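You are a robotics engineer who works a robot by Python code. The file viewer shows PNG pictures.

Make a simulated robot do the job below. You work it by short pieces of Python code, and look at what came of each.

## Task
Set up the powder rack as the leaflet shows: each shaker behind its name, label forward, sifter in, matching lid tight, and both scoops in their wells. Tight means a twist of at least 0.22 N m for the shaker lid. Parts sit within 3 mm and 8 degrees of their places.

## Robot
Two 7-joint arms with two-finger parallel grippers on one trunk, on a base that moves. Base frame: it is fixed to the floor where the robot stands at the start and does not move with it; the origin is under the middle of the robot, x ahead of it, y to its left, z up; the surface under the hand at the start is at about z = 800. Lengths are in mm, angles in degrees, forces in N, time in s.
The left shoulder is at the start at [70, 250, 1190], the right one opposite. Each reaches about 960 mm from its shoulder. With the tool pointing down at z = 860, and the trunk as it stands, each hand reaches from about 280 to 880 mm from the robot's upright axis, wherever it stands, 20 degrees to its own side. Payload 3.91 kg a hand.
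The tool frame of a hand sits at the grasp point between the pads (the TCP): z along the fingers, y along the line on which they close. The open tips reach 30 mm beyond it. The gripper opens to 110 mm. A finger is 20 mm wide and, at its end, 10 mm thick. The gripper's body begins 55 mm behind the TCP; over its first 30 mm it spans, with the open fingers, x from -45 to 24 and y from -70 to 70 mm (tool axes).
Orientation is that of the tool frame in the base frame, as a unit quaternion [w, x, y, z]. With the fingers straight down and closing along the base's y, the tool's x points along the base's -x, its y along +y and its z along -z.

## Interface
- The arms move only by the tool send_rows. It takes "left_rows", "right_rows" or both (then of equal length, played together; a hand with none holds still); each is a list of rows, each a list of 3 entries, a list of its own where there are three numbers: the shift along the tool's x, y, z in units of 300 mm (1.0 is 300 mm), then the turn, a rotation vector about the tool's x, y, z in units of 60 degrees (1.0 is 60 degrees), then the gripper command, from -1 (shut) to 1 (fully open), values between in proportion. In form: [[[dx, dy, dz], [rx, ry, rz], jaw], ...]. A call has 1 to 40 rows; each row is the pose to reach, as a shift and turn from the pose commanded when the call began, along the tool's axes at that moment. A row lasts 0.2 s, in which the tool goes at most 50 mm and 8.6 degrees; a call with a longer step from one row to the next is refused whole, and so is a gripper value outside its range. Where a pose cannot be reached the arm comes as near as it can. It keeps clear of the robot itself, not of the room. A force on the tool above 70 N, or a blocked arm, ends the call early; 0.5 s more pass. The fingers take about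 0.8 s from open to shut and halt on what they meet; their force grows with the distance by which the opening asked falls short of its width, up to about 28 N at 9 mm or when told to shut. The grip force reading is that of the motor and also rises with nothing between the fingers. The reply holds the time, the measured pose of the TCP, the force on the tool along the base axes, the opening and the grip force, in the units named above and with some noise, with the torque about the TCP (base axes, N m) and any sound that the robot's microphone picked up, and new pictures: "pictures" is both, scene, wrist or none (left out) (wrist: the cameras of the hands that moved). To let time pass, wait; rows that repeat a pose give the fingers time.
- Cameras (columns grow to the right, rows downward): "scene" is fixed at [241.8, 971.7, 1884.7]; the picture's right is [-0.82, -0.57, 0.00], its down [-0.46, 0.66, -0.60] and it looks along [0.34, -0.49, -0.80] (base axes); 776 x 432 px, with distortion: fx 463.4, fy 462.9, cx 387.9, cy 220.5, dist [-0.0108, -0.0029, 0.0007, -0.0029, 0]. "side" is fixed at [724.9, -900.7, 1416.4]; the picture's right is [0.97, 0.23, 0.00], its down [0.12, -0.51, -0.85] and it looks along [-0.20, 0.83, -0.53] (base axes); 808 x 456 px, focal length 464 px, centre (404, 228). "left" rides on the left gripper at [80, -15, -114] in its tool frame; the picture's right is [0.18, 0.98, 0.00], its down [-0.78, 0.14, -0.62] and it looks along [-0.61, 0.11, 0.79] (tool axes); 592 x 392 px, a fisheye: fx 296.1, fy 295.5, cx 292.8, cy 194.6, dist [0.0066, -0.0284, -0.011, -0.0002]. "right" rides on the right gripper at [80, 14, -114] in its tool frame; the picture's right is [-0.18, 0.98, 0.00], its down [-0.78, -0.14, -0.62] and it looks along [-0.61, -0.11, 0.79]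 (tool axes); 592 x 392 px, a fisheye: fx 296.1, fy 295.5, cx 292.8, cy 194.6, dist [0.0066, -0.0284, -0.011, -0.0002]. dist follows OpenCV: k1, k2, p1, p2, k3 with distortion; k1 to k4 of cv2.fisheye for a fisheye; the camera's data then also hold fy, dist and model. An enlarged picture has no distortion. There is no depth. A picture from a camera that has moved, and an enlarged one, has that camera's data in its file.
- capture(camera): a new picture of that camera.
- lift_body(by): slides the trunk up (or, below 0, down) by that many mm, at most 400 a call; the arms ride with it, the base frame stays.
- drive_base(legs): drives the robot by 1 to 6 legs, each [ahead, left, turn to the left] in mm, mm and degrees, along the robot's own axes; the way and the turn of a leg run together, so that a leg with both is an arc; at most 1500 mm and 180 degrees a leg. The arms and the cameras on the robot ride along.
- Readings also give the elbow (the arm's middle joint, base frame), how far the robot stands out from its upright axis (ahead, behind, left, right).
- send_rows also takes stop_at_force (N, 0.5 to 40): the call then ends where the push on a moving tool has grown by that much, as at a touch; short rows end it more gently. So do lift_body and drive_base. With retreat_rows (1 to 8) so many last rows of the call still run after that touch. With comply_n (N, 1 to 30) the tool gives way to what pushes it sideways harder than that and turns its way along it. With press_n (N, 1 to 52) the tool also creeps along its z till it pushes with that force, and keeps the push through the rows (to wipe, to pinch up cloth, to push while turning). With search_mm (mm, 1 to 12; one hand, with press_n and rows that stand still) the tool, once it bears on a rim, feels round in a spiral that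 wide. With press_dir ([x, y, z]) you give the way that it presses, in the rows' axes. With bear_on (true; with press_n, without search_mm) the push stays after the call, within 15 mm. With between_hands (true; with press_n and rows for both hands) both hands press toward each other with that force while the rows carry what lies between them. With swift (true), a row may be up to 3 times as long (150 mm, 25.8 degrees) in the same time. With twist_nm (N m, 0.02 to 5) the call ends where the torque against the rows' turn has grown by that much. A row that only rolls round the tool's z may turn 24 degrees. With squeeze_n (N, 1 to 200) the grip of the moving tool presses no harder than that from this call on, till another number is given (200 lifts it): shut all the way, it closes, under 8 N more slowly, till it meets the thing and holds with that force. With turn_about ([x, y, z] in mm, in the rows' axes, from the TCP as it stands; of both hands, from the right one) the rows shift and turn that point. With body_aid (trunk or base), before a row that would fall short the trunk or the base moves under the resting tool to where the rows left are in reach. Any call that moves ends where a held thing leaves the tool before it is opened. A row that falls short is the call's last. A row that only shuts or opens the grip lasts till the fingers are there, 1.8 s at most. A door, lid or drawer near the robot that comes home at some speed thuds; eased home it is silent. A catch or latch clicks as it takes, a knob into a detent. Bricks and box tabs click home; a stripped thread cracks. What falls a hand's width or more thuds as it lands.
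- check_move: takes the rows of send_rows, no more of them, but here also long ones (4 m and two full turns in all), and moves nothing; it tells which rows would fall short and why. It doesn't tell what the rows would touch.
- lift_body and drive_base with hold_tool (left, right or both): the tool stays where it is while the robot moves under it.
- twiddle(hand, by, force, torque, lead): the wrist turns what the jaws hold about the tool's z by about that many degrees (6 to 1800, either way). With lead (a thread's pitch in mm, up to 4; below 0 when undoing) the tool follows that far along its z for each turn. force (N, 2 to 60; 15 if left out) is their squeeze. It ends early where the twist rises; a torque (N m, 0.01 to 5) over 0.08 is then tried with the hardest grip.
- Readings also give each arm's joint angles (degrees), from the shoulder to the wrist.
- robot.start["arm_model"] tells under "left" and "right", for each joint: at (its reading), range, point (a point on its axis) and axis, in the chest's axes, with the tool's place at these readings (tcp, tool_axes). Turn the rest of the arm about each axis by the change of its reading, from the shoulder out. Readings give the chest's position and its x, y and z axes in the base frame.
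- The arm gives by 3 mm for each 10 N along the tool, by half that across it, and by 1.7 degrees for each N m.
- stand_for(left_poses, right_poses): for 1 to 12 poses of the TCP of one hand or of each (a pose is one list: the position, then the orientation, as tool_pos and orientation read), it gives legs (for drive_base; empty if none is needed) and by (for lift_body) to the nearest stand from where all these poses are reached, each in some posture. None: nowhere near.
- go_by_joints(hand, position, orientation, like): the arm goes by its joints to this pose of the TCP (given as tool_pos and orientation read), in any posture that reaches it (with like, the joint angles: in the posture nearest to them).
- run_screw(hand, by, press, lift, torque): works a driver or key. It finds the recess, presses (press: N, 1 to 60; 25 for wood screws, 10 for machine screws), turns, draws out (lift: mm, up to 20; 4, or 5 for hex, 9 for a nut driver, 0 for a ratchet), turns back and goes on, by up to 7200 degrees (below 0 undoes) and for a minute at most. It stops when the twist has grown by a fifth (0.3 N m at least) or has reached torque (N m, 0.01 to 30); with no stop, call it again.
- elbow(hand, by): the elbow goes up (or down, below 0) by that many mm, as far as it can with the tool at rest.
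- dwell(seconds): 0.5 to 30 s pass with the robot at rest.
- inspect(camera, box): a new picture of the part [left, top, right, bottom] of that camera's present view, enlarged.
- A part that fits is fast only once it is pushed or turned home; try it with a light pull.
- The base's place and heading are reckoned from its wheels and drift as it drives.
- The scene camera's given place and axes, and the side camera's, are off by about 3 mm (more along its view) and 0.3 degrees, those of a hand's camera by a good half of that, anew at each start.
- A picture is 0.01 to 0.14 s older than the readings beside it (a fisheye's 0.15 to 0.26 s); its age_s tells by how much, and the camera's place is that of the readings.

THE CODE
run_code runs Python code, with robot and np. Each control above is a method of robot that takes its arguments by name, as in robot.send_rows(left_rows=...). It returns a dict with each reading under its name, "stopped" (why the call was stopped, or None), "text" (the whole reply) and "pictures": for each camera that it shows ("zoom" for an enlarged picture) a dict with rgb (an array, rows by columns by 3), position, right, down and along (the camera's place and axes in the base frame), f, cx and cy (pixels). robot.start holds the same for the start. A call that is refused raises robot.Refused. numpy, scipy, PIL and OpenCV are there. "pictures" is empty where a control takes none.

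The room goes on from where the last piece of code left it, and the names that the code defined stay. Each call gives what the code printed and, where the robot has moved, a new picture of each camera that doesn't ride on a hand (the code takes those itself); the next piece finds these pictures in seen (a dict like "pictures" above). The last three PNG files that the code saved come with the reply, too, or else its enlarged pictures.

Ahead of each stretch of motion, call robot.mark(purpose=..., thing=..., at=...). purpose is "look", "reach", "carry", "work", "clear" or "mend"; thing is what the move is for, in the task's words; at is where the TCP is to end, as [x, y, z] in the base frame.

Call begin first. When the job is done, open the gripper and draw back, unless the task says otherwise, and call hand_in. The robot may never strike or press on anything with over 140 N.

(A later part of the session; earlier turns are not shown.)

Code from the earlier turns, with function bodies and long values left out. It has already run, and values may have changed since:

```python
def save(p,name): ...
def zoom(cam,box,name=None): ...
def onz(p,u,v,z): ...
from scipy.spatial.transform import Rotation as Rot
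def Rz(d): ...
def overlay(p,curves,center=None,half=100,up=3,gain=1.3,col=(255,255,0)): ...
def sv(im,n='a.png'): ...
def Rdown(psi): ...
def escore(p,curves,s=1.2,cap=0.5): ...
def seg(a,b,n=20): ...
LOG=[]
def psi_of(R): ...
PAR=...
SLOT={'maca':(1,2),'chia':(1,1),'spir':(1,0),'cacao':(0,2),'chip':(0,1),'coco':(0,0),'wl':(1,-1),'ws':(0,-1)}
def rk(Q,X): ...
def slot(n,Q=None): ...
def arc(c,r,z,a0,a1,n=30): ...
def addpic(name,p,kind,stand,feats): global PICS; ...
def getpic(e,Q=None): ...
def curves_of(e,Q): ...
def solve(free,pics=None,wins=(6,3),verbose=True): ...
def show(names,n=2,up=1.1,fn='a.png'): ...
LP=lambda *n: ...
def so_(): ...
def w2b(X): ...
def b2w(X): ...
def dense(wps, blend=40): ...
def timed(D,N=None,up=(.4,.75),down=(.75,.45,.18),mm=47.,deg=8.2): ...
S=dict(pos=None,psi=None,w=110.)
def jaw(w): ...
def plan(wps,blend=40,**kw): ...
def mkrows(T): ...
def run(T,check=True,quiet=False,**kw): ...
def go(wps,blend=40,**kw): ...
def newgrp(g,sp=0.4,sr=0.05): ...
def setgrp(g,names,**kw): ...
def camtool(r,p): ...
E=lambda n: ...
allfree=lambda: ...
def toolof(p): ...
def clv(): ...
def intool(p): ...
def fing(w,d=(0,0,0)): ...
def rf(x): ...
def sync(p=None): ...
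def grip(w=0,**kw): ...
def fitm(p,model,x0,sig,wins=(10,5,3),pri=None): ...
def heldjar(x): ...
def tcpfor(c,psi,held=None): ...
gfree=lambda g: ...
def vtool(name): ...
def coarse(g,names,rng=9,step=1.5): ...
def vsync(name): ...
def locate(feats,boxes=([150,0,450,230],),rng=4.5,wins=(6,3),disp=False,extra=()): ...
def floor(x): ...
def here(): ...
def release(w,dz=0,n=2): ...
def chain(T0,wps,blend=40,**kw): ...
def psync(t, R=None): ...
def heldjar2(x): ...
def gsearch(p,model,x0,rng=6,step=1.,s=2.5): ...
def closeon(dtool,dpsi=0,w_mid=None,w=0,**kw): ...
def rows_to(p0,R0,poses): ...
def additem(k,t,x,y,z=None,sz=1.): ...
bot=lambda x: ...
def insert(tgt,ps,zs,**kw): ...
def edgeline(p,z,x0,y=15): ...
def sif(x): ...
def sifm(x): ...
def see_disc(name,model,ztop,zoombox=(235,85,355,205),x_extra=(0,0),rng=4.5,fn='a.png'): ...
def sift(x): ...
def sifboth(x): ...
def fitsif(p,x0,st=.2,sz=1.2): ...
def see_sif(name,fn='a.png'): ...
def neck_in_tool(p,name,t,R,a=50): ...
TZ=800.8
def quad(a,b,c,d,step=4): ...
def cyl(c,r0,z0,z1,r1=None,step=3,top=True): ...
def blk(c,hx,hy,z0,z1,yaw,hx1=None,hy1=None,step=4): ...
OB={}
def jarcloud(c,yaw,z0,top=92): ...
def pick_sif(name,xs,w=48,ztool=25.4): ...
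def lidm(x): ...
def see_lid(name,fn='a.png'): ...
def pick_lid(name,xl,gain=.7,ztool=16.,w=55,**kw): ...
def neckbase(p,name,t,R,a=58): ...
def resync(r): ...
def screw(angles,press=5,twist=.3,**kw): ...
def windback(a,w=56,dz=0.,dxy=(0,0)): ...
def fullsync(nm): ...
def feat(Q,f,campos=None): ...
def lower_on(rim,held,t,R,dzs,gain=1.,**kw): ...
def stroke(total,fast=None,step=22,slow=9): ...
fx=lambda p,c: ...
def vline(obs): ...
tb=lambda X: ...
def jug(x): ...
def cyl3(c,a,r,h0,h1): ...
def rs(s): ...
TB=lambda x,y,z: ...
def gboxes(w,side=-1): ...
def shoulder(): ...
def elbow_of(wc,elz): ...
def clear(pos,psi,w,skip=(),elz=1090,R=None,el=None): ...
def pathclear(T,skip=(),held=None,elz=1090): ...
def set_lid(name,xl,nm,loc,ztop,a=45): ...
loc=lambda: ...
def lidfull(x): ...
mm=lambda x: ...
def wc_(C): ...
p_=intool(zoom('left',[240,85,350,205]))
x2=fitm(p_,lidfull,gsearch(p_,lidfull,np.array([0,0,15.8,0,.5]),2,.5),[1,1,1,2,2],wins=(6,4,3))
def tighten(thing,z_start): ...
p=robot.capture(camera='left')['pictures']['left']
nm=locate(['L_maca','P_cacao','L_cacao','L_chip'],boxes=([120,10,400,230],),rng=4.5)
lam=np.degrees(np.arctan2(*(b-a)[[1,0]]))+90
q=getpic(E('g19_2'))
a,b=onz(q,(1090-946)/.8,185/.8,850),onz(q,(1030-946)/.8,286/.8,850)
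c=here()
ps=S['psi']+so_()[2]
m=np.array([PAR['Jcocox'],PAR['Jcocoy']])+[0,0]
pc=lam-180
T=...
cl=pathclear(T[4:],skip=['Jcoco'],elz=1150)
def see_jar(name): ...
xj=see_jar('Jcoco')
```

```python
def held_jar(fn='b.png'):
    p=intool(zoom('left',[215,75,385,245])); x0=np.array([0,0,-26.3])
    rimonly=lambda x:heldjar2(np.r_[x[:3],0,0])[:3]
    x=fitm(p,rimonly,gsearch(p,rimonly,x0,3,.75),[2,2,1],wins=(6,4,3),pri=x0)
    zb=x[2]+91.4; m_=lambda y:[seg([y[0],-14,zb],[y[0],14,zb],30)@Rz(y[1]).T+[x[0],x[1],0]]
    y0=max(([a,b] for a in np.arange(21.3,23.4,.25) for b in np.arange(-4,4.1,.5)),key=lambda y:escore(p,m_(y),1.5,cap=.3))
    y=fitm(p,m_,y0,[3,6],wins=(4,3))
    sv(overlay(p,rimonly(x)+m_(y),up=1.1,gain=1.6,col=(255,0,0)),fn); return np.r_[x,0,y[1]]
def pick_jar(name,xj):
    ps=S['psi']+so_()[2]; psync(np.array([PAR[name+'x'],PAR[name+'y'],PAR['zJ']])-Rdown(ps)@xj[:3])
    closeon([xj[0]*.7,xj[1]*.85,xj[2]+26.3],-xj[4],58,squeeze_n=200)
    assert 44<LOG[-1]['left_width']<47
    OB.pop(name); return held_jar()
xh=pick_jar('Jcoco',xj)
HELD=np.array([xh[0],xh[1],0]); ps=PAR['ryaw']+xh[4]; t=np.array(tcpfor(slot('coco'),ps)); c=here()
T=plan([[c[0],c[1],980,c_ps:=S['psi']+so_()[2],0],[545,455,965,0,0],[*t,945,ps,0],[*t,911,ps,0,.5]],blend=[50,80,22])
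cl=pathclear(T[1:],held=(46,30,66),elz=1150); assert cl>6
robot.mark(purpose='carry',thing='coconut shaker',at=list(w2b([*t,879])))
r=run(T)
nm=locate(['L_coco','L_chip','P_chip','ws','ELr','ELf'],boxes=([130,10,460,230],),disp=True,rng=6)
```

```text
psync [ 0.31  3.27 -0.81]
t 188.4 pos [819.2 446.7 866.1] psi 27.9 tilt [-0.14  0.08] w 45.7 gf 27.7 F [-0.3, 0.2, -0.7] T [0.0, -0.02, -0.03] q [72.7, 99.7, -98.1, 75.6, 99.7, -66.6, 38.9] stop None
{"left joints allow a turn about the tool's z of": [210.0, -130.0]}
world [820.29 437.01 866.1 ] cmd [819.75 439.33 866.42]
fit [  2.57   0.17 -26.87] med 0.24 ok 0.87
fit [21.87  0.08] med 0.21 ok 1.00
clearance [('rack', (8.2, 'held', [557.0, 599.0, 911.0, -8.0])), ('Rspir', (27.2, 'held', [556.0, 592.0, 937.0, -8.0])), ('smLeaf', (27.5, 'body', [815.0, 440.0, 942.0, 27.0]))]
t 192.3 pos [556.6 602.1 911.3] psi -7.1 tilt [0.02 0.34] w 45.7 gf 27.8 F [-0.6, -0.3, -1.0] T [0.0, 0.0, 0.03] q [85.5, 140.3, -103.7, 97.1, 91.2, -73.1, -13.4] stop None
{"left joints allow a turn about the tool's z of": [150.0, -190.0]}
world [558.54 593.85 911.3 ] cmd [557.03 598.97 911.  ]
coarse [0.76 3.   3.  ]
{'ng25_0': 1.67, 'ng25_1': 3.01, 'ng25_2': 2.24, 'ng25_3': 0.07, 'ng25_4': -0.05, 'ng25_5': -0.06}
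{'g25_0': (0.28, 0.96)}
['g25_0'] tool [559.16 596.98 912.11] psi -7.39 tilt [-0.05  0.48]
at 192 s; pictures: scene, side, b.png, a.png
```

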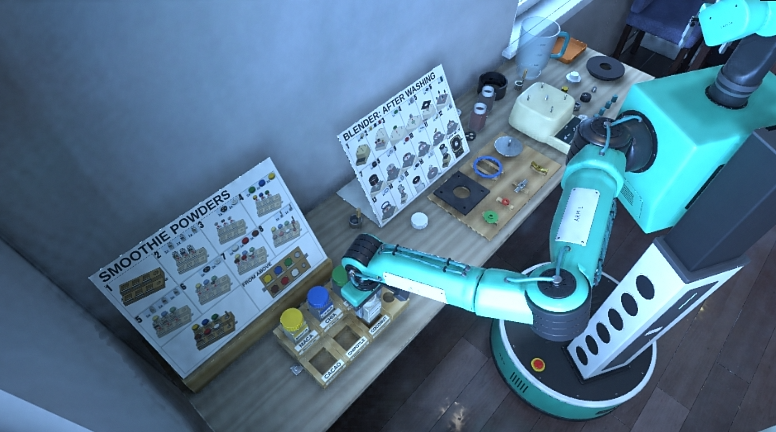

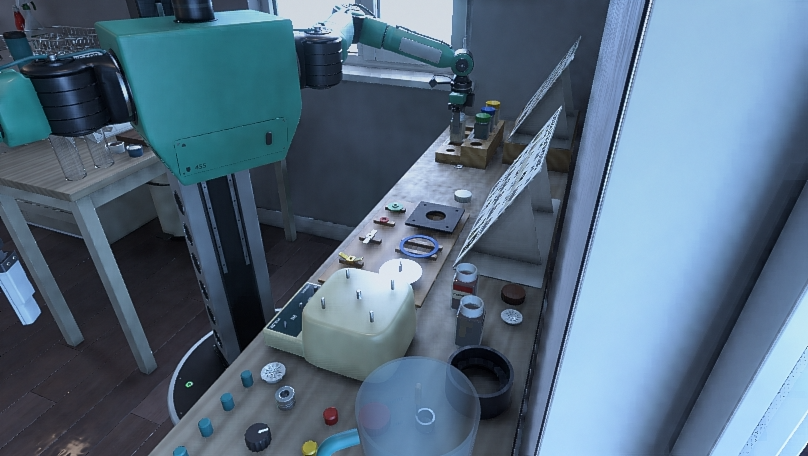

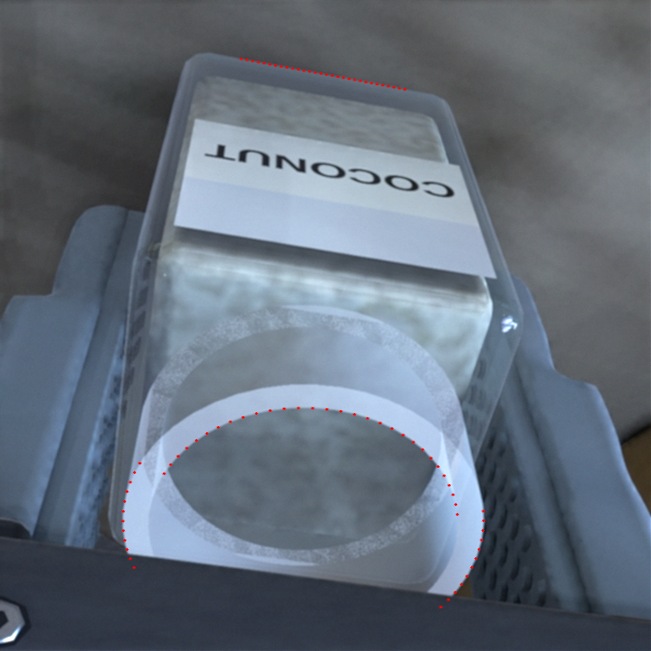

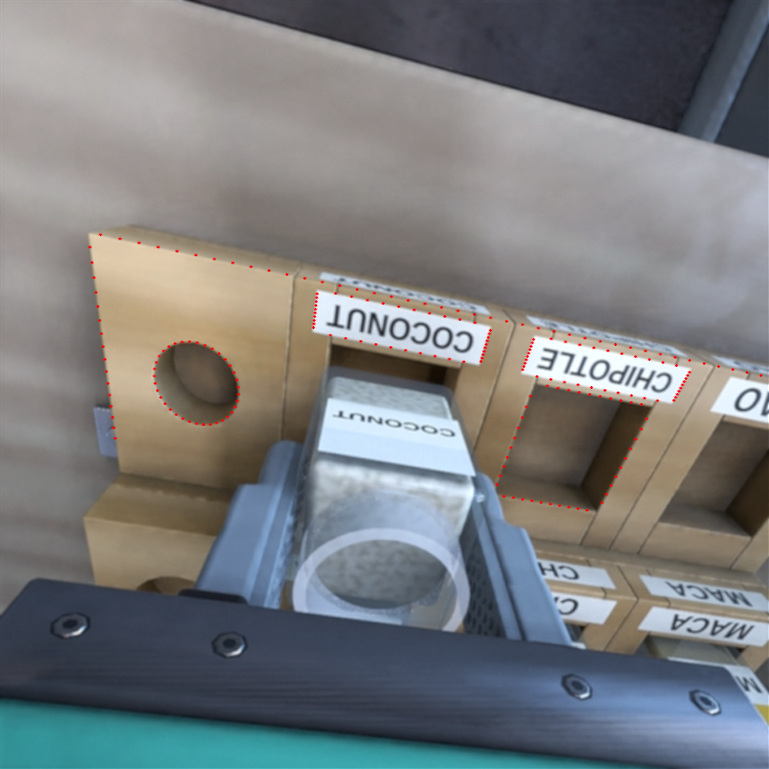

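```python
def put_jar(slotname,xh,nm,loc,ps,zfloor):
    ztop=slot(slotname)[2]; zb=xh[2]+92.0; HB=np.array([xh[0]-.15,xh[1],0])
    fullsync(nm); t,R=vtool(nm); g=np.array(tcpfor(slot(slotname),ps,HB)); d=g-t[:2]; print('off',d)
    if np.hypot(*d)>1.2:
        g1=t[:2]+.8*d; z0=t[2]; z1=ztop+zb+4
        insert(g1,ps,[z0+(z1-z0)*.4,z0+(z1-z0)*.8,z1])
        nm=loc(); t,R=vtool(nm); psync(t,R); d=g-t[:2]; print('off',d); assert np.hypot(*d)<2.2
    g1=t[:2]+.75*d; zf=zfloor+zb; zs=[ztop+zb+2.5,ztop+zb]+list(np.linspace(ztop+zb-4,zf+3,4))+[zf,zf-2]
    r=insert(g1,ps,zs,stop_at_force=10)
    nm=loc(); t,R=vtool(nm); rim=t+R@xh[:3]; print('rim',rim,'pocket',slot(slotname)); show([nm],n=1,up=1.2)
    additem('R'+slotname,'J',rim[0],rim[1],zfloor+92.2); return r
loc=lambda: locate(['L_coco','L_chip','P_chip','ws','ELr','ELf'],boxes=([130,10,460,230],),rng=4.5)
r=put_jar('coco',xh,nm,loc,ps,812.8)
```

```text
off [-2.27  2.01]
t 193.2 pos [554.5 606.5 904.8] psi -7.7 tilt [ 0.21 -0.36] w 45.7 gf 27.8 F [0.1, -1.1, -1.9] T [0.01, -0.03, 0.01] q [86.2, 140.3, -104.6, 96.1, 91.7, -72.7, -15.4] stop None
{"left joints allow a turn about the tool's z of": [150.0, -190.0]}
world [556.47 598.26 904.8 ] cmd [557.34 598.59 905.85]
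coarse [0.74 3.   4.5 ]
{'ng26_0': 1.73, 'ng26_1': 3.61, 'ng26_2': 1.99, 'ng26_3': 0.08, 'ng26_4': -0.05, 'ng26_5': -0.05}
{'g26_0': (0.27, 0.95)}
['g26_0'] tool [557.99 600.48 905.75] psi -8.19 tilt [ 0.05 -0.36]
psync [ 0.65  1.89 -0.1 ]
rot err [-0.36 -0.05 -0.23]
off [-1.11 -1.49]
t 195.2 pos [553.5 603.6 877.7] psi -7.7 tilt [0.24 0.1 ] w 45.7 gf 28.3 F [0.6, 3.2, 5.5] T [0.33, 0.07, 0.01] q [87.7, 139.4, -108.5, 95.5, 89.9, -69.8, -14.7] stop None
{"left joints allow a turn about the tool's z of": [150.0, -190.0]}
world [555.45 595.37 877.7 ] cmd [557.16 599.36 875.93]
coarse [0.74 4.5  1.5 ]
{'ng27_0': 3.33, 'ng27_1': 2.13, 'ng27_2': 0.76, 'ng27_3': -0.03, 'ng27_4': -0.06, 'ng27_5': -0.02}
{'g27_0': (0.44, 0.92)}
['g27_0'] tool [557.68 598.29 877.87] psi -8.09 tilt [0.   0.26]
rim [555.16 598.69 904.74] pocket [554.51 599.5  836.72]
at 195 s; pictures: scene, side, a.png
```

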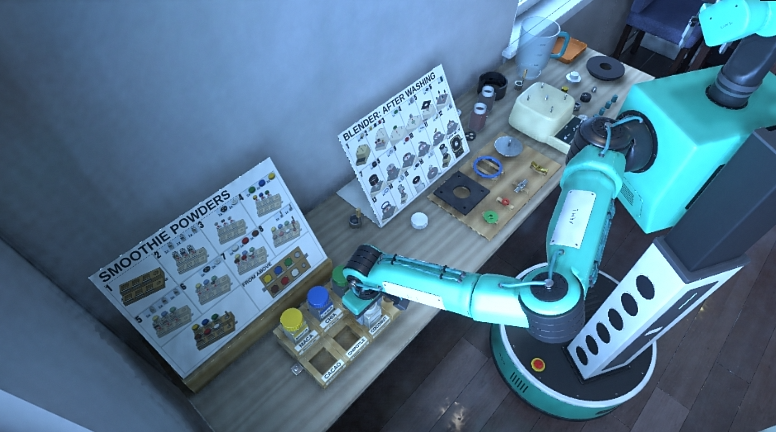

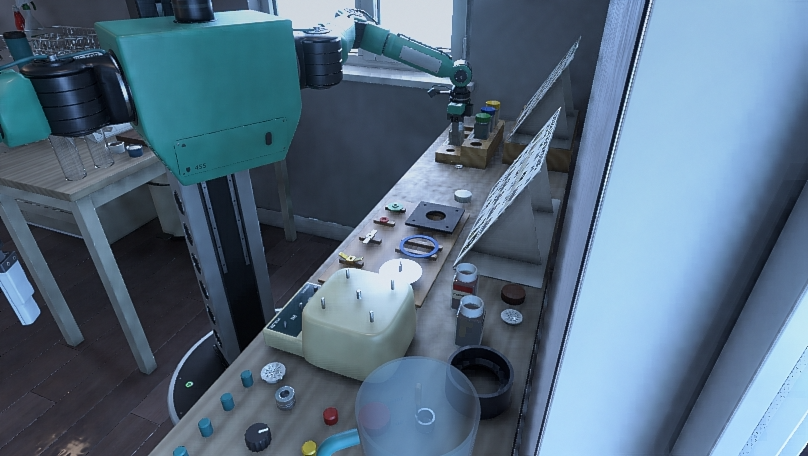

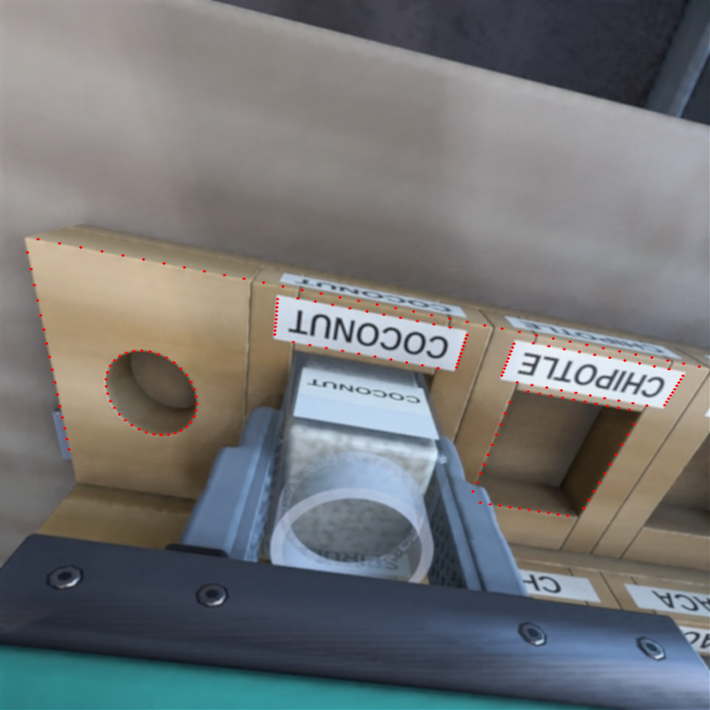

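```python
h=here(); psw=S['psi']+so_()[2]; Rw=Rz(so_()[2])@S['R']
PAR['so2_0']+=1.5; PAR['so2_1']+=2.1; PAR['so2_2']-=.11
S['pos']=w2b(h); S['psi']=psw-so_()[2]; S['R']=Rz(-so_()[2])@Rw
OB['Rcoco']=jarcloud(slot('coco'),-8,813,94)
c=here(); ps=psw; m=np.array([PAR['Jchipx'],PAR['Jchipy']])+[0,0]; pc=84
T=chain(release(57,2,2),[[c[0],c[1],965,ps,58],[585,150,985,45,66],[*m,975,pc-2,68],[*m,866,pc,66,.8]],blend=[22,200,45])
cl=pathclear(T[3:],skip=['Jchip'],elz=1080); print(len(T)); print(robot.check_move(left_rows=mkrows(T))['text'])
```

```text
clearance [('Rcoco', (11.3, 'tip+', [558.0, 590.0, 948.0, -7.0])), ('blLeaf', (25.1, 'tip-', [648.0, -79.0, 978.0, 70.0]))]
27
every row is in reach
at 195 s; pictures: scene, side
```

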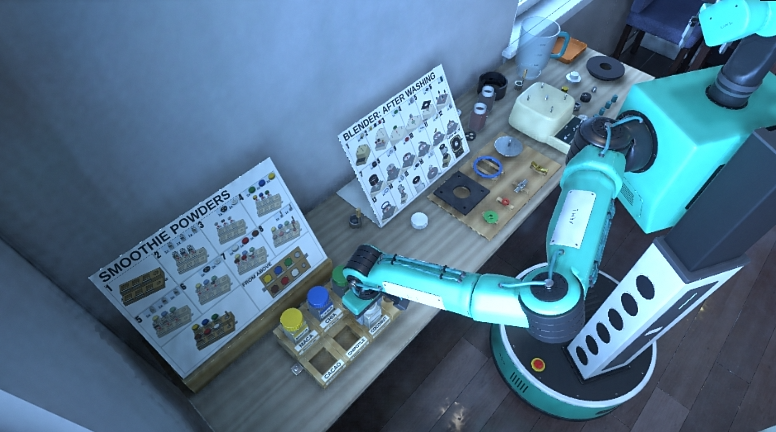

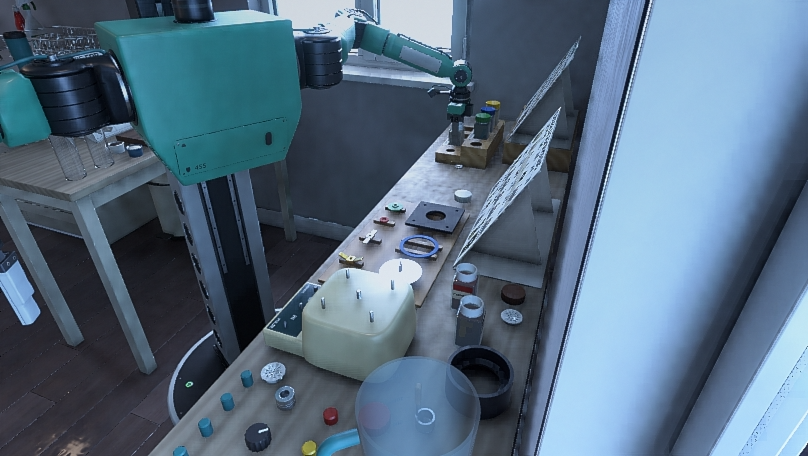

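```python
T=chain(release(57,2,2),[[c[0],c[1],972,ps,58],[580,150,985,45,66],[*m,978,pc-2,68],[*m,866,pc,66,.8]],blend=[22,200,40])
robot.mark(purpose='clear',thing='coconut shaker',at=list(w2b(c+[0,0,80])))
robot.mark(purpose='reach',thing='chipotle shaker',at=list(w2b([*m,867])))
r=run(T); print(r['left_elbow'])
xj=see_jar('Jchip')
```

```text
t 201.8 pos [ 676.4 -179.   868.7] psi 84.2 tilt [-0.02 -0.32] w 66.1 gf 0.1 F [0.0, 0.4, -0.3] T [0.02, 0.02, 0.01] q [57.4, 42.5, -64.6, 99.6, 67.2, -95.3, 172.0] stop None
{"left joints allow a turn about the tool's z of": [350.0, 0.0]}
world [ 674.45 -185.94  868.7 ] cmd [ 677.76 -184.71  866.  ]
[639.1, 192.2, 1034.6]
expect [ -1.74  -5.99 -22.97]
fit [  0.2   -7.35 -22.48] med 0.19 ok 1.00
fit [21.48  0.29] med 0.23 ok 0.97
at 202 s; pictures: scene, side, a.png
```

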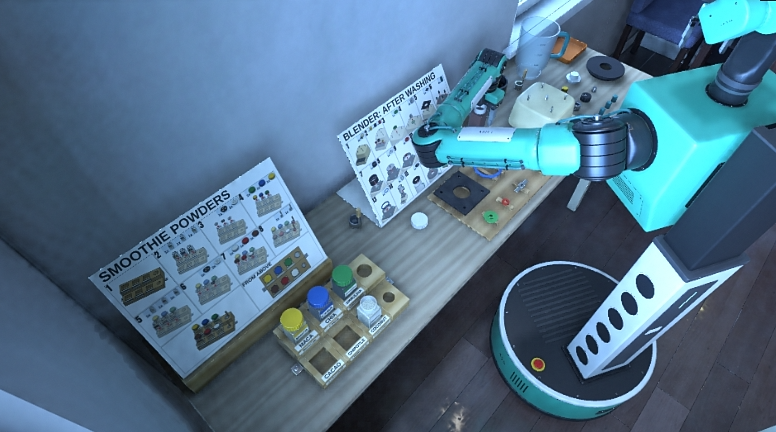

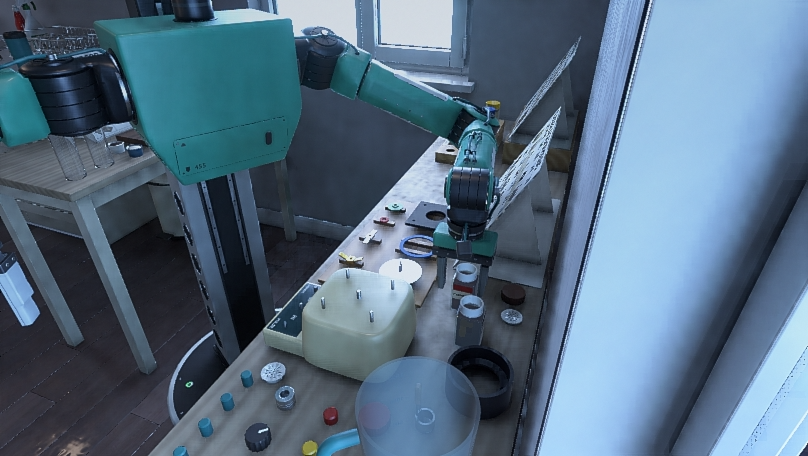

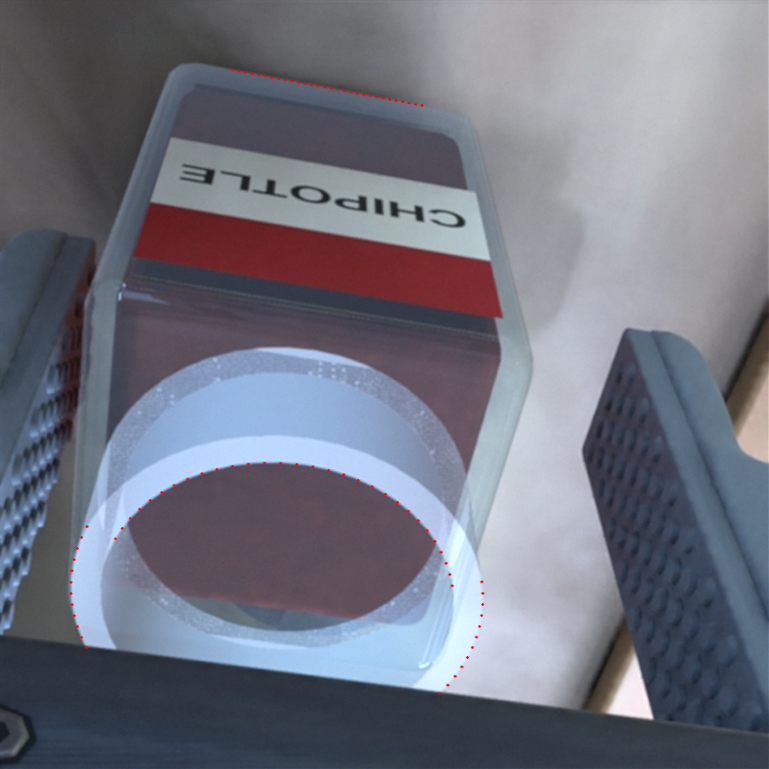

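```python
def pick_jar(name,xj):
    ps=S['psi']+so_()[2]; psync(np.array([PAR[name+'x'],PAR[name+'y'],PAR['zJ']])-Rdown(ps)@xj[:3])
    c=here(); g=c+Rdown(ps)@[xj[0]*.7,xj[1]*.9,xj[2]+26.3]; ps2=ps-xj[4]
    T=([[*(c+(g-c)*.7),ps2,S['w']]] if np.hypot(xj[0],xj[1])>3.5 else [])+[[*g,ps2,58],[*g,ps2,0]]
    run(T,check=False,squeeze_n=200)
    assert 44<LOG[-1]['left_width']<47
    OB.pop(name); return held_jar()
xh=pick_jar('Jchip',xj)
HELD=np.array([xh[0],xh[1],0]); ps=PAR['ryaw']+xh[4]; t=np.array(tcpfor(slot('chip'),ps)); c=here()
T=plan([[c[0],c[1],985,S['psi']+so_()[2]-4,0],[575,150,995,45,0],[t[0]-12,t[1]-70,995,ps+3,0],[t[0]-2,t[1],995,ps,0],[t[0]-2,t[1],916,ps,0,.5]],blend=[45,200,30,16])
cl=pathclear(T[1:],held=(46,30,66),elz=1050); print(len(T)); print(robot.check_move(left_rows=mkrows(T))['text'])
```

```text
psync [-7.29  0.97  4.24]
t 203.2 pos [ 681.5 -180.1  867.5] psi 84.2 tilt [-0.1 -0.4] w 45.6 gf 28.7 F [-1.5, -0.8, 2.7] T [0.02, 0.02, 0.02] q [57.5, 42.3, -64.5, 98.1, 67.0, -94.8, 170.8] stop None
{"left joints allow a turn about the tool's z of": [340.0, 0.0]}
world [ 679.54 -187.07  867.5 ] cmd [ 677.03 -184.57  866.42]
fit [  0.67   0.02 -24.72] med 0.24 ok 0.91
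fit [21.3   0.32] med 0.23 ok 0.93
clearance [('rack', (13.2, 'held', [564.0, 674.0, 916.0, -8.0])), ('Rcoco', (16.8, 'fing-', [564.0, 674.0, 916.0, -8.0])), ('blLeaf', (26.7, 'held', [652.0, -101.0, 987.0, 71.0])), ('Rspir', (27.6, 'held', [555.0, 573.0, 995.0, -1.0]))]
28
every row is in reach
at 203 s; pictures: scene, side, b.png
```

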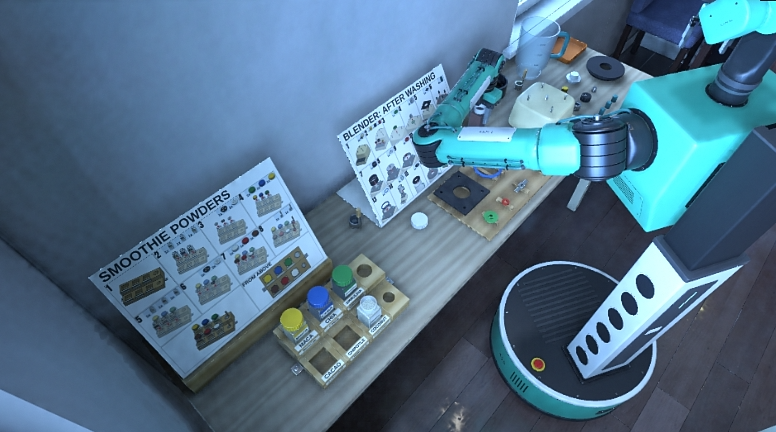

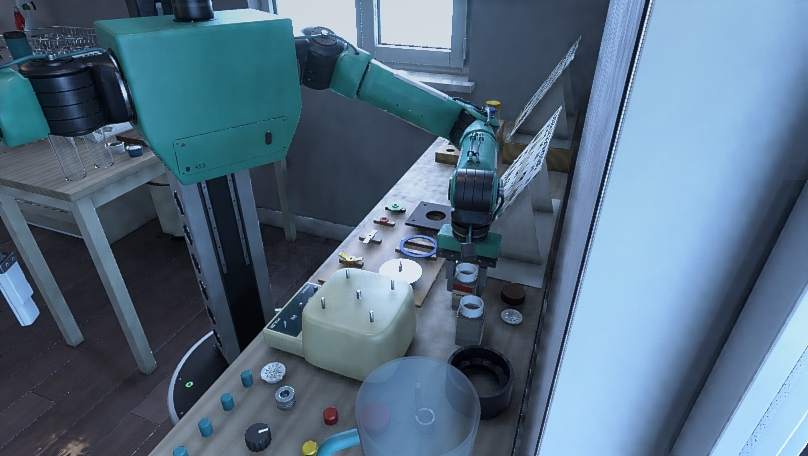

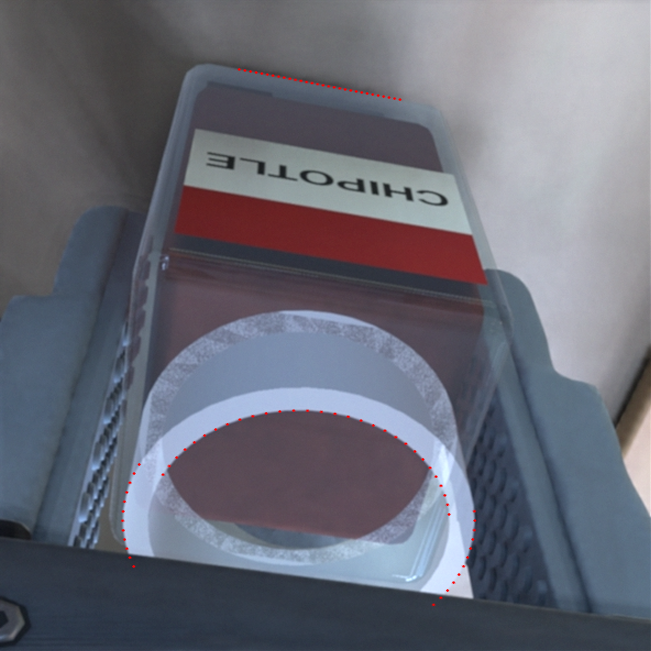

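```python
T=plan([[c[0],c[1],985,S['psi']+so_()[2]-4,0],[575,150,997,45,0],[t[0]-14,t[1]-70,997,ps+3,0],[t[0]-4,t[1],997,ps,0],[t[0]-4,t[1],918,ps,0,.5]],blend=[45,200,30,16])
robot.mark(purpose='carry',thing='chipotle shaker',at=list(w2b([*t,880])))
r=run(T); print(r['left_elbow'])
loc=lambda: locate(['L_chip','L_cacao','P_cacao','L_coco','ELf'],boxes=([130,10,460,230],),rng=7.5)
nm=loc(); show([nm],n=1,up=1.2)
```

```text
t 209.9 pos [562.7 677.9 912.9] psi -7.7 tilt [-0.13 -0.22] w 45.6 gf 27.9 F [-0.7, -0.2, -2.0] T [0.03, -0.01, 0.01] q [76.8, 134.4, -106.5, 81.4, 104.4, -66.3, -27.9] stop None
{"left joints allow a turn about the tool's z of": [140.0, -230.0]}
world [567.09 671.78 912.9 ] cmd [561.76 674.41 918.  ]
[252.0, 543.5, 1249.0]
coarse [0.83 1.5  0.  ]
{'ng28_0': 1.16, 'ng28_1': 0.02, 'ng28_2': 0.32, 'ng28_3': 0.01, 'ng28_4': -0.03, 'ng28_5': -0.0}
{'g28_0': (0.27, 0.95)}
['g28_0'] tool [569.09 672.02 911.94] psi -8.24 tilt [-0.18 -0.34]
at 210 s; pictures: scene, side, a.png
```

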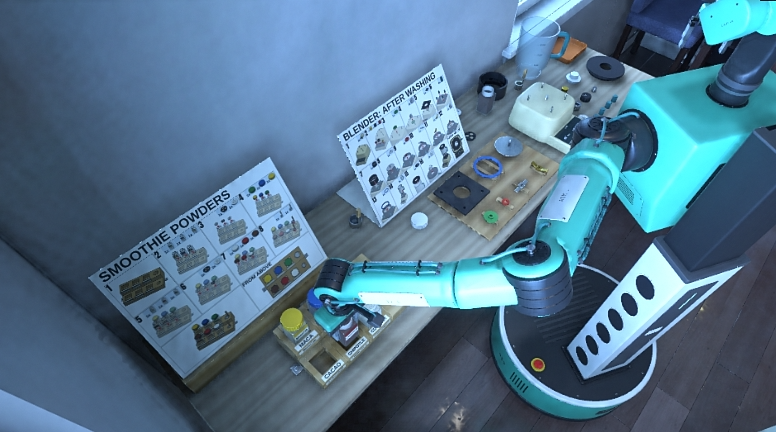

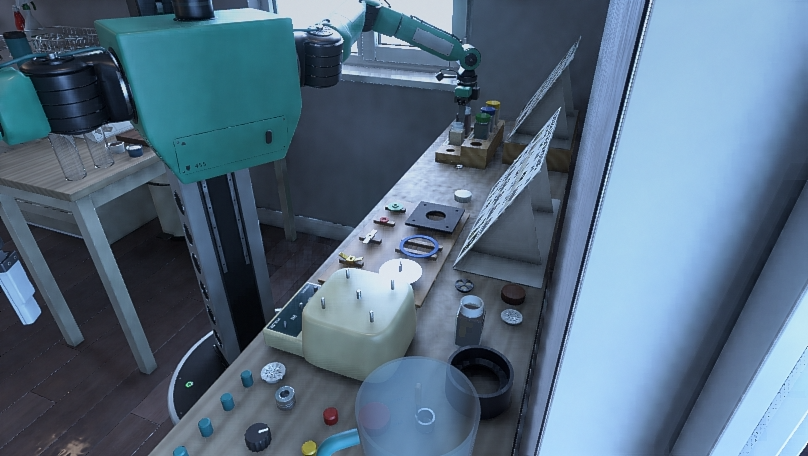

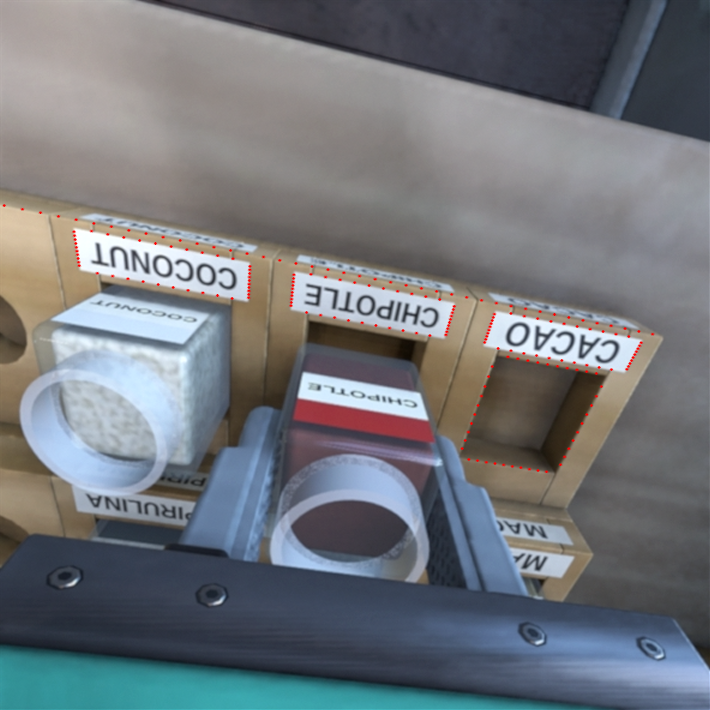

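```python
def fullsync(nm,gain=.75):
    t,R=vtool(nm); Rb=Rz(-so_()[2])@R; e=Rot.from_matrix(Rb@S['R'].T).as_rotvec(); print('fullsync',t-here(),np.degrees(e))
    Rn=Rot.from_rotvec(e*gain).as_matrix()@S['R']; ps=psi_of(Rn); ps+=360*np.round((S['psi']-ps)/360)
    S.update(pos=w2b(t),R=Rn,psi=ps)
loc=lambda: locate(['L_chip','L_cacao','P_cacao','L_coco','ELf'],boxes=([130,10,460,230],),rng=4.5)
r=put_jar('chip',xh,nm,loc,ps,812.8)
```

```text
fullsync [ 7.33 -2.38 -6.06] [-0.34  0.18 -0.53]
off [-3.48  2.41]
t 210.6 pos [562.3 678.5 908.9] psi -7.3 tilt [ 0.23 -0.01] w 45.6 gf 28.1 F [0.9, -0.1, -1.1] T [0.0, 0.0, 0.02] q [77.1, 134.5, -107.1, 81.3, 104.1, -65.6, -27.6] stop None
{"left joints allow a turn about the tool's z of": [140.0, -230.0]}
world [566.7  672.39 908.9 ] cmd [566.31 673.95 907.99]
coarse [ 0.79  0.   -1.5 ]
{'ng29_0': 0.15, 'ng29_1': -0.56, 'ng29_2': -0.06, 'ng29_3': -0.02, 'ng29_4': -0.0, 'ng29_5': -0.02}
{'g29_0': (0.35, 0.96)}
['g29_0'] tool [566.72 673.2  908.34] psi -7.70 tilt [ 0. -0.]
psync [ 0.41 -0.74  0.35]
rot err [-0.   -0.    0.02]
off [-1.11  1.22]
t 212.5 pos [560.3 680.3 880.7] psi -7.3 tilt [0.12 0.11] w 45.6 gf 27.7 F [1.4, 1.8, 3.0] T [0.03, 0.04, -0.02] q [79.5, 133.4, -111.2, 80.2, 103.3, -63.0, -27.7] stop None
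{"left joints allow a turn about the tool's z of": [140.0, -230.0]}
world [564.71 674.2  880.7 ] cmd [565.89 674.12 878.08]
coarse [0.78 1.5  1.5 ]
{'ng30_0': 1.09, 'ng30_1': 1.47, 'ng30_2': 0.99, 'ng30_3': -0.01, 'ng30_4': -0.02, 'ng30_5': 0.04}
{'g30_0': (0.32, 0.88)}
['g30_0'] tool [565.3  673.6  879.91] psi -7.73 tilt [0.08 0.2 ]
rim [564.61 673.62 904.64] pocket [565.1  674.52 836.72]
at 213 s; pictures: scene, side, a.png
```

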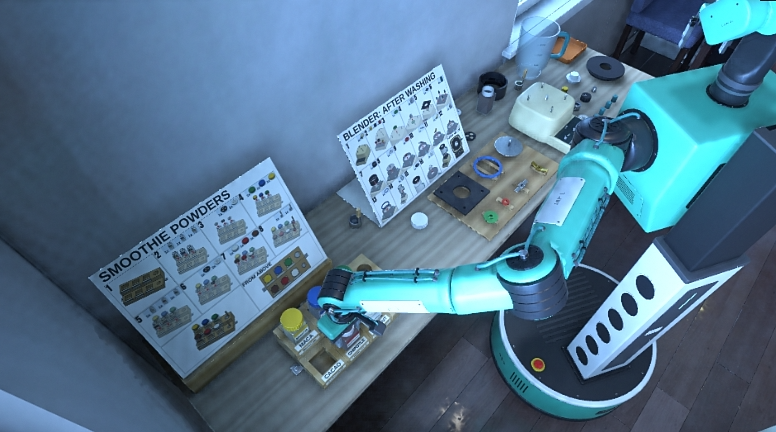

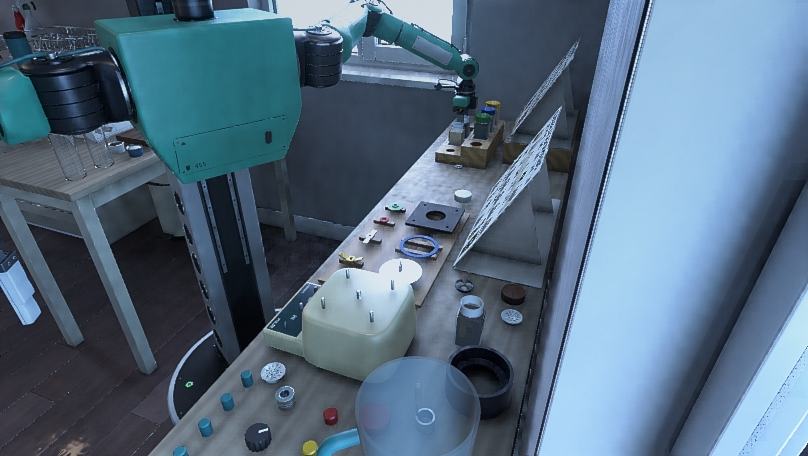

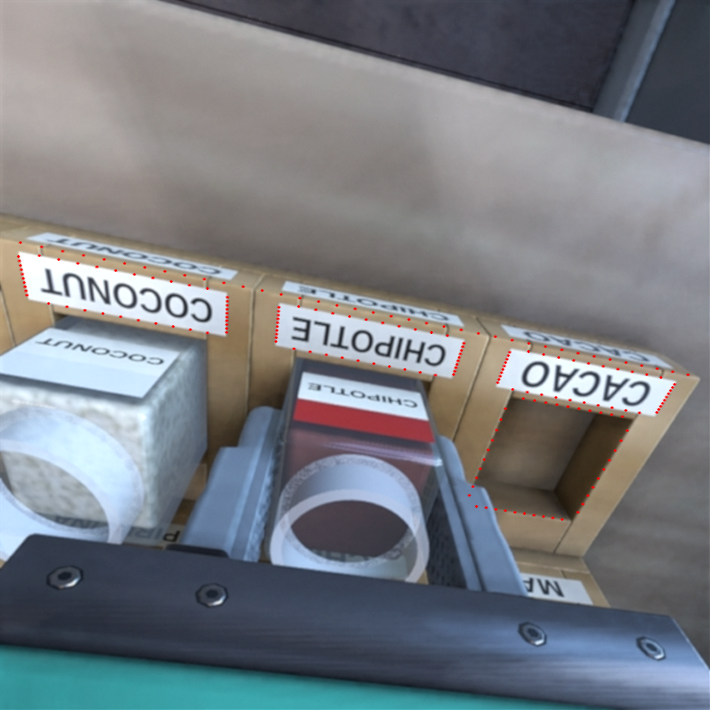

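```python
OB['Rchip']=jarcloud(slot('chip'),-8,813,94)
c=here(); ps=S['psi']+so_()[2]; m=np.array([PAR['Jcacaox'],PAR['Jcacaoy']])+[0,0]; pc=-180
T=chain(release(56,2,2),[[c[0],c[1],975,ps,57],[575,150,985,-95,66],[*m,985,pc+3,72],[*m,868,pc,72,.8]],blend=[22,200,40])
cl=pathclear(T[3:],skip=['Jcacao'],elz=1080); print(len(T)); assert cl>8
robot.mark(purpose='clear',thing='chipotle shaker',at=list(w2b(c+[0,0,80])))
robot.mark(purpose='reach',thing='cacao shaker',at=list(w2b([*m,867])))
r=run(T); print(r['left_elbow'])
xj=see_jar('Jcacao')
```

```text
clearance [('collar', (10.3, 'tip+', [698.0, -279.0, 877.0, -180.0])), ('Rchip', (17.3, 'tip+', [566.0, 667.0, 954.0, -9.0])), ('Rcoco', (20.0, 'tip-', [566.0, 667.0, 954.0, -9.0])), ('Rspir', (20.2, 'tip+', [568.0, 543.0, 978.0, -30.0])), ('wall', (28.0, 'cam', [698.0, -279.0, 922.0, -179.0]))]
31
t 219.6 pos [ 702.4 -270.3  871.9] psi -179.3 tilt [0.23 0.  ] w 71.5 gf 0.0 F [0.8, 0.8, -0.6] T [-0.02, 0.0, -0.04] q [70.3, 31.7, -78.2, 82.4, 73.0, -88.7, -92.8] stop None
{"left joints allow a turn about the tool's z of": [80.0, -280.0]}
world [ 699.77 -277.42  871.9 ] cmd [ 697.82 -278.9   868.  ]
[655.4, 101.7, 1077.8]
expect [  0.13   1.95 -22.37]
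fit [  3.46   1.76 -21.08] med 0.23 ok 0.98
fit [21.59  5.29] med 0.23 ok 1.00
at 220 s; pictures: scene, side, a.png
```

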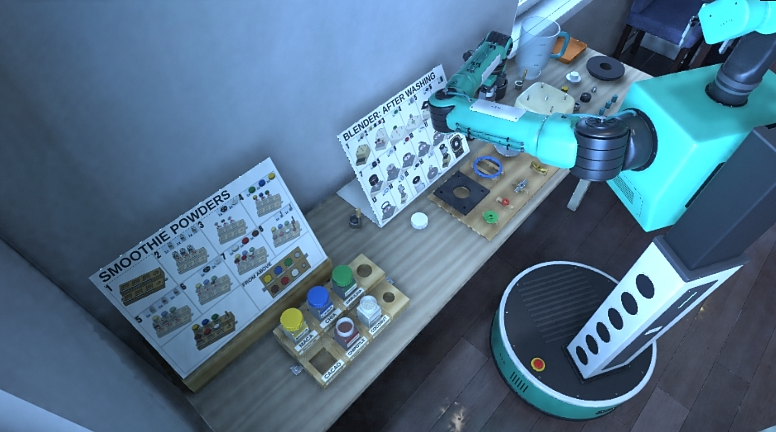

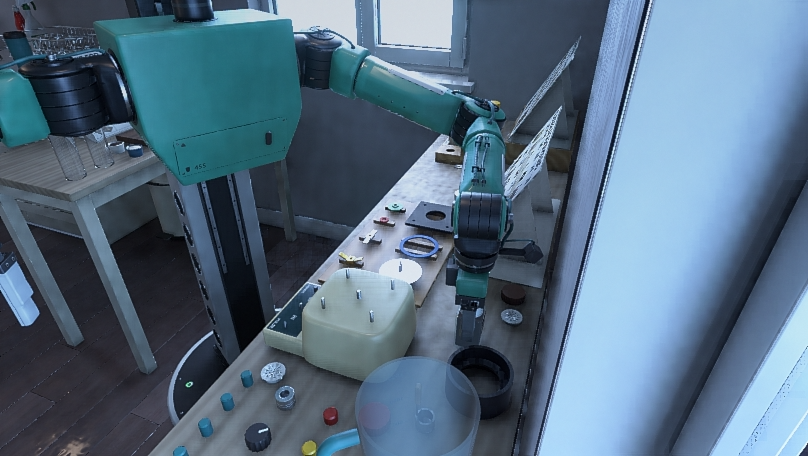

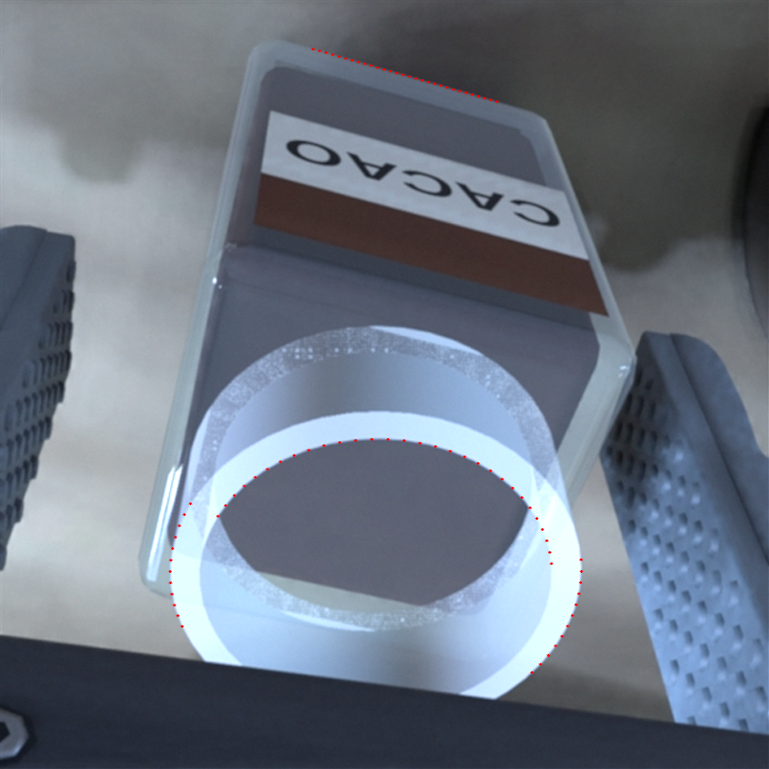

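```python
print(S); print(xj); print(here())
```

```text
{'pos': array([ 700.46, -271.79,  868.  ]), 'psi': np.float64(-179.57601100524303), 'w': np.float64(72.0), 'R': array([[ 1.  ,  0.01,  0.  ],
       [ 0.01, -1.  ,  0.  ],
       [ 0.  ,  0.  , -1.  ]])}
[  3.46   1.76 -21.08   0.     5.29]
[ 697.82 -278.9   868.  ]
at 220 s; pictures: none, as the robot has not moved
```

```python
print(list(OB.keys()))
print({n:slot(n) for n in SLOT})
print(LOG[-1]['text'])
```

```text
['blLeaf', 'smLeaf', 'wall', 'rack', 'Rmaca', 'Rchia', 'Rspir', 'Jcacao', 'scoopL', 'scoopS', 'white', 'brown', 'red', 'W3', 'W4', 'K2', 'blender', 'collar', 'jug', 'Rcoco', 'Rchip']
{'maca': array([658.64, 737.82, 870.58]), 'chia': array([648.05, 662.8 , 870.58]), 'spir': array([637.45, 587.78, 870.58]), 'cacao': array([575.7 , 749.54, 836.72]), 'chip': array([565.1 , 674.52, 836.72]), 'coco': array([554.51, 599.5 , 836.72]), 'wl': array([627.7 , 518.72, 870.58]), 'ws': array([544.76, 530.44, 836.72])}
time_s: 219.6
left_tool_pos: [702.4, -270.3, 871.9]
left_orientation: [0.0, 1.0, 0.006, 0.002]
left_wrist_force: [0.8, 0.8, -0.6]
left_wrist_torque: [-0.02, 0.0, -0.04]
left_width: 71.5
left_grip_force: 0.0
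left_joint angles: [70.3, 31.7, -78.2, 82.4, 73.0, -88.7, -92.8]
left_elbow: [655.4, 101.7, 1077.8]
right_tool_pos: [177.5, -637.4, 1085.3]
right_orientation: [0.002, 0.555, 0.832, 0.003]
right_wrist_force: [-0.6, 0.2, 0.2]
right_wrist_torque: [-0.04, -0.01, 0.01]
right_width: 110.1
right_grip_force: 0.0
right_joint angles: [87.5, 79.0, -73.4, 116.2, -84.1, 102.3, -112.0]
right_elbow: [-187.9, -619.1, 1194.2]
left joints allow a turn about the tool's z of: [80.0, -280.0]
trunk travel left (down, up): [-627.0, 313.0]
robot x, y, heading: [68.2, -10.1, -37.4]
stands out: [741.0, 290.0, 523.0, 715.0]
chest position: [71.3, -11.6, 1191.4]
chest axes: [[0.7956, -0.6058, -0.0036], [0.6058, 0.7956, 0.001], [0.0023, -0.003, 1.0]]
at 220 s; pictures: none, as the robot has not moved
```

```python
robot.mark(purpose='reach',thing='cacao shaker',at=list(w2b(np.array([PAR['Jcacaox'],PAR['Jcacaoy'],866.]))))
xh=pick_jar('Jcacao',xj); print(xh)
ps=PAR['ryaw']+xh[4]; HELD=np.array([xh[0],xh[1],0]); t=tcpfor(slot('cacao'),ps); c=here(); print(c,S['psi']+so_()[2],t,ps)
p0=S['psi']+so_()[2]
T=plan([[c[0],c[1],915,p0,0],[c[0]-10,c[1]+10,985,p0+5,0],[575,150,997,-95,0],[t[0]-14,t[1]-70,997,ps,0],[*t,997,ps,0,.6],[*t,918,ps,0,.6]],blend=40)
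print(len(T)); pathclear(T,held=(45,33,67))
print(robot.check_move(left_rows=mkrows(T[:40]))['text'][:600])
```

```text
psync [-3.46  1.76  3.63]
t 221.3 pos [ 704.6 -270.1  866.9] psi 175.0 tilt [-0.01 -0.11] w 45.8 gf 27.7 F [-0.8, -0.9, 0.3] T [-0.01, -0.01, 0.03] q [70.2, 31.5, -78.5, 81.4, 73.2, -87.9, -99.1] stop None
{"left joints allow a turn about the tool's z of": [70.0, -290.0]}
world [ 701.97 -277.24  866.9 ] cmd [ 696.78 -278.73  866.42]
fit [  0.34  -0.13 -26.06] med 0.22 ok 0.89
fit [21.3  -0.34] med 0.20 ok 1.00
[  0.34  -0.13 -26.06   0.    -0.34]
[ 696.78 -278.73  866.42] -185.2879135113395 [np.float64(576.0575399050957), np.float64(749.6105573877131)] -8.381627078921518
33
clearance [('rack', (8.7, 'held', [576.0, 750.0, 937.0, -8.0])), ('Rspir', (16.1, 'held', [564.0, 587.0, 997.0, -24.0])), ('Rchip', (17.0, 'held', [573.0, 732.0, 990.0, -8.0])), ('Rcoco', (23.0, 'held', [565.0, 564.0, 997.0, -27.0])), ('collar', (25.8, 'held', [696.0, -278.0, 902.0, -185.0])), ('Rmaca', (26.4, 'held', [576.0, 750.0, 958.0, -8.0])), ('Rchia', (27.5, 'held', [564.0, 673.0, 997.0, -11.0])), ('wall', (29.1, 'cam', [696.0, -278.0, 902.0, -185.0]))]
every row is in reach
at 221 s; pictures: scene, side, b.png
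```

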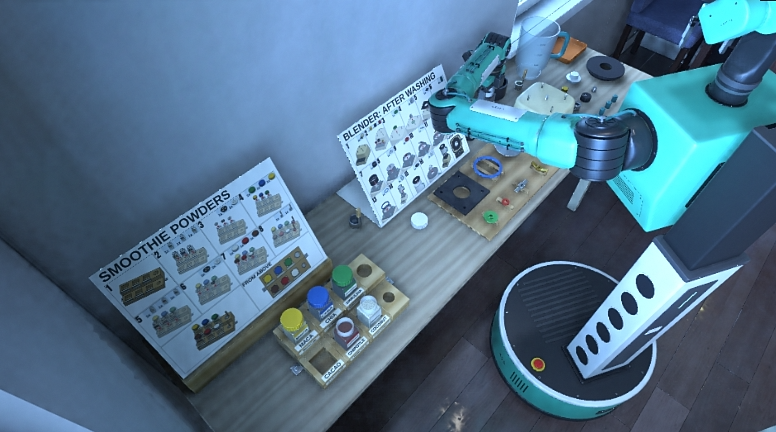

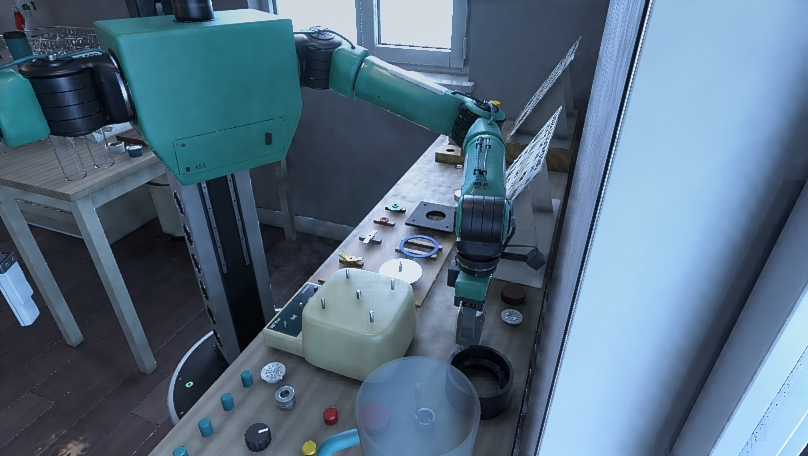

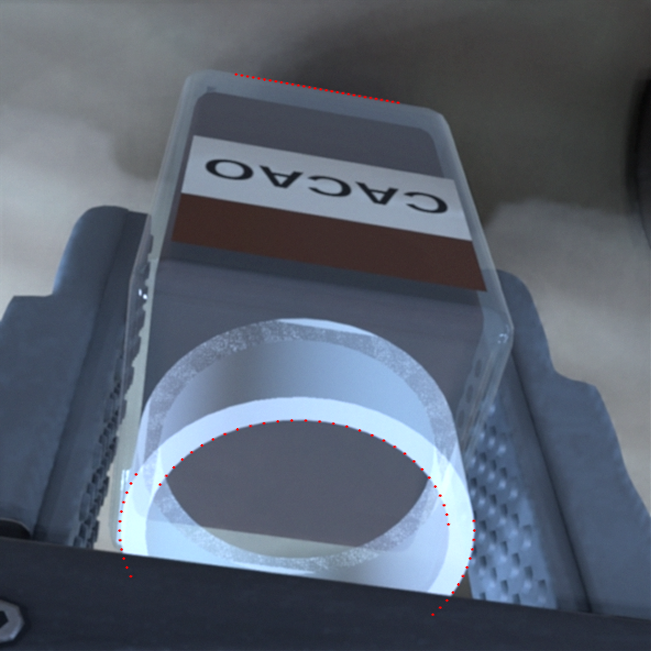

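```python
robot.mark(purpose='carry',thing='cacao shaker',at=list(w2b(np.array([*t,878.7]))))
run(T)
loc=lambda: locate(['L_cacao','L_chip','ELf','ELl'],boxes=([130,10,460,230],),rng=7.5)
nm=loc(); show([nm],n=1,up=1.2)
```

```text
t 228.8 pos [573.9 755.9 913.2] psi -8.0 tilt [ 0.1  -0.24] w 45.8 gf 27.7 F [-0.2, -0.6, -0.9] T [-0.05, 0.02, 0.01] q [82.3, 128.3, -108.1, 61.2, 106.9, -71.5, -41.5] stop None
{"left joints allow a turn about the tool's z of": [130.0, -230.0]}
world [578.87 749.7  913.2 ] cmd [576.06 749.61 918.  ]
coarse [0.67 1.5  0.  ]
{'ng31_0': 1.68, 'ng31_1': 0.77, 'ng31_2': -0.12, 'ng31_3': 0.01, 'ng31_4': -0.03, 'ng31_5': 0.01}
{'g31_0': (0.45, 0.82)}
['g31_0'] tool [580.26 750.78 913.84] psi -8.57 tilt [ 0.05 -0.17]
at 229 s; pictures: scene, side, a.png
```

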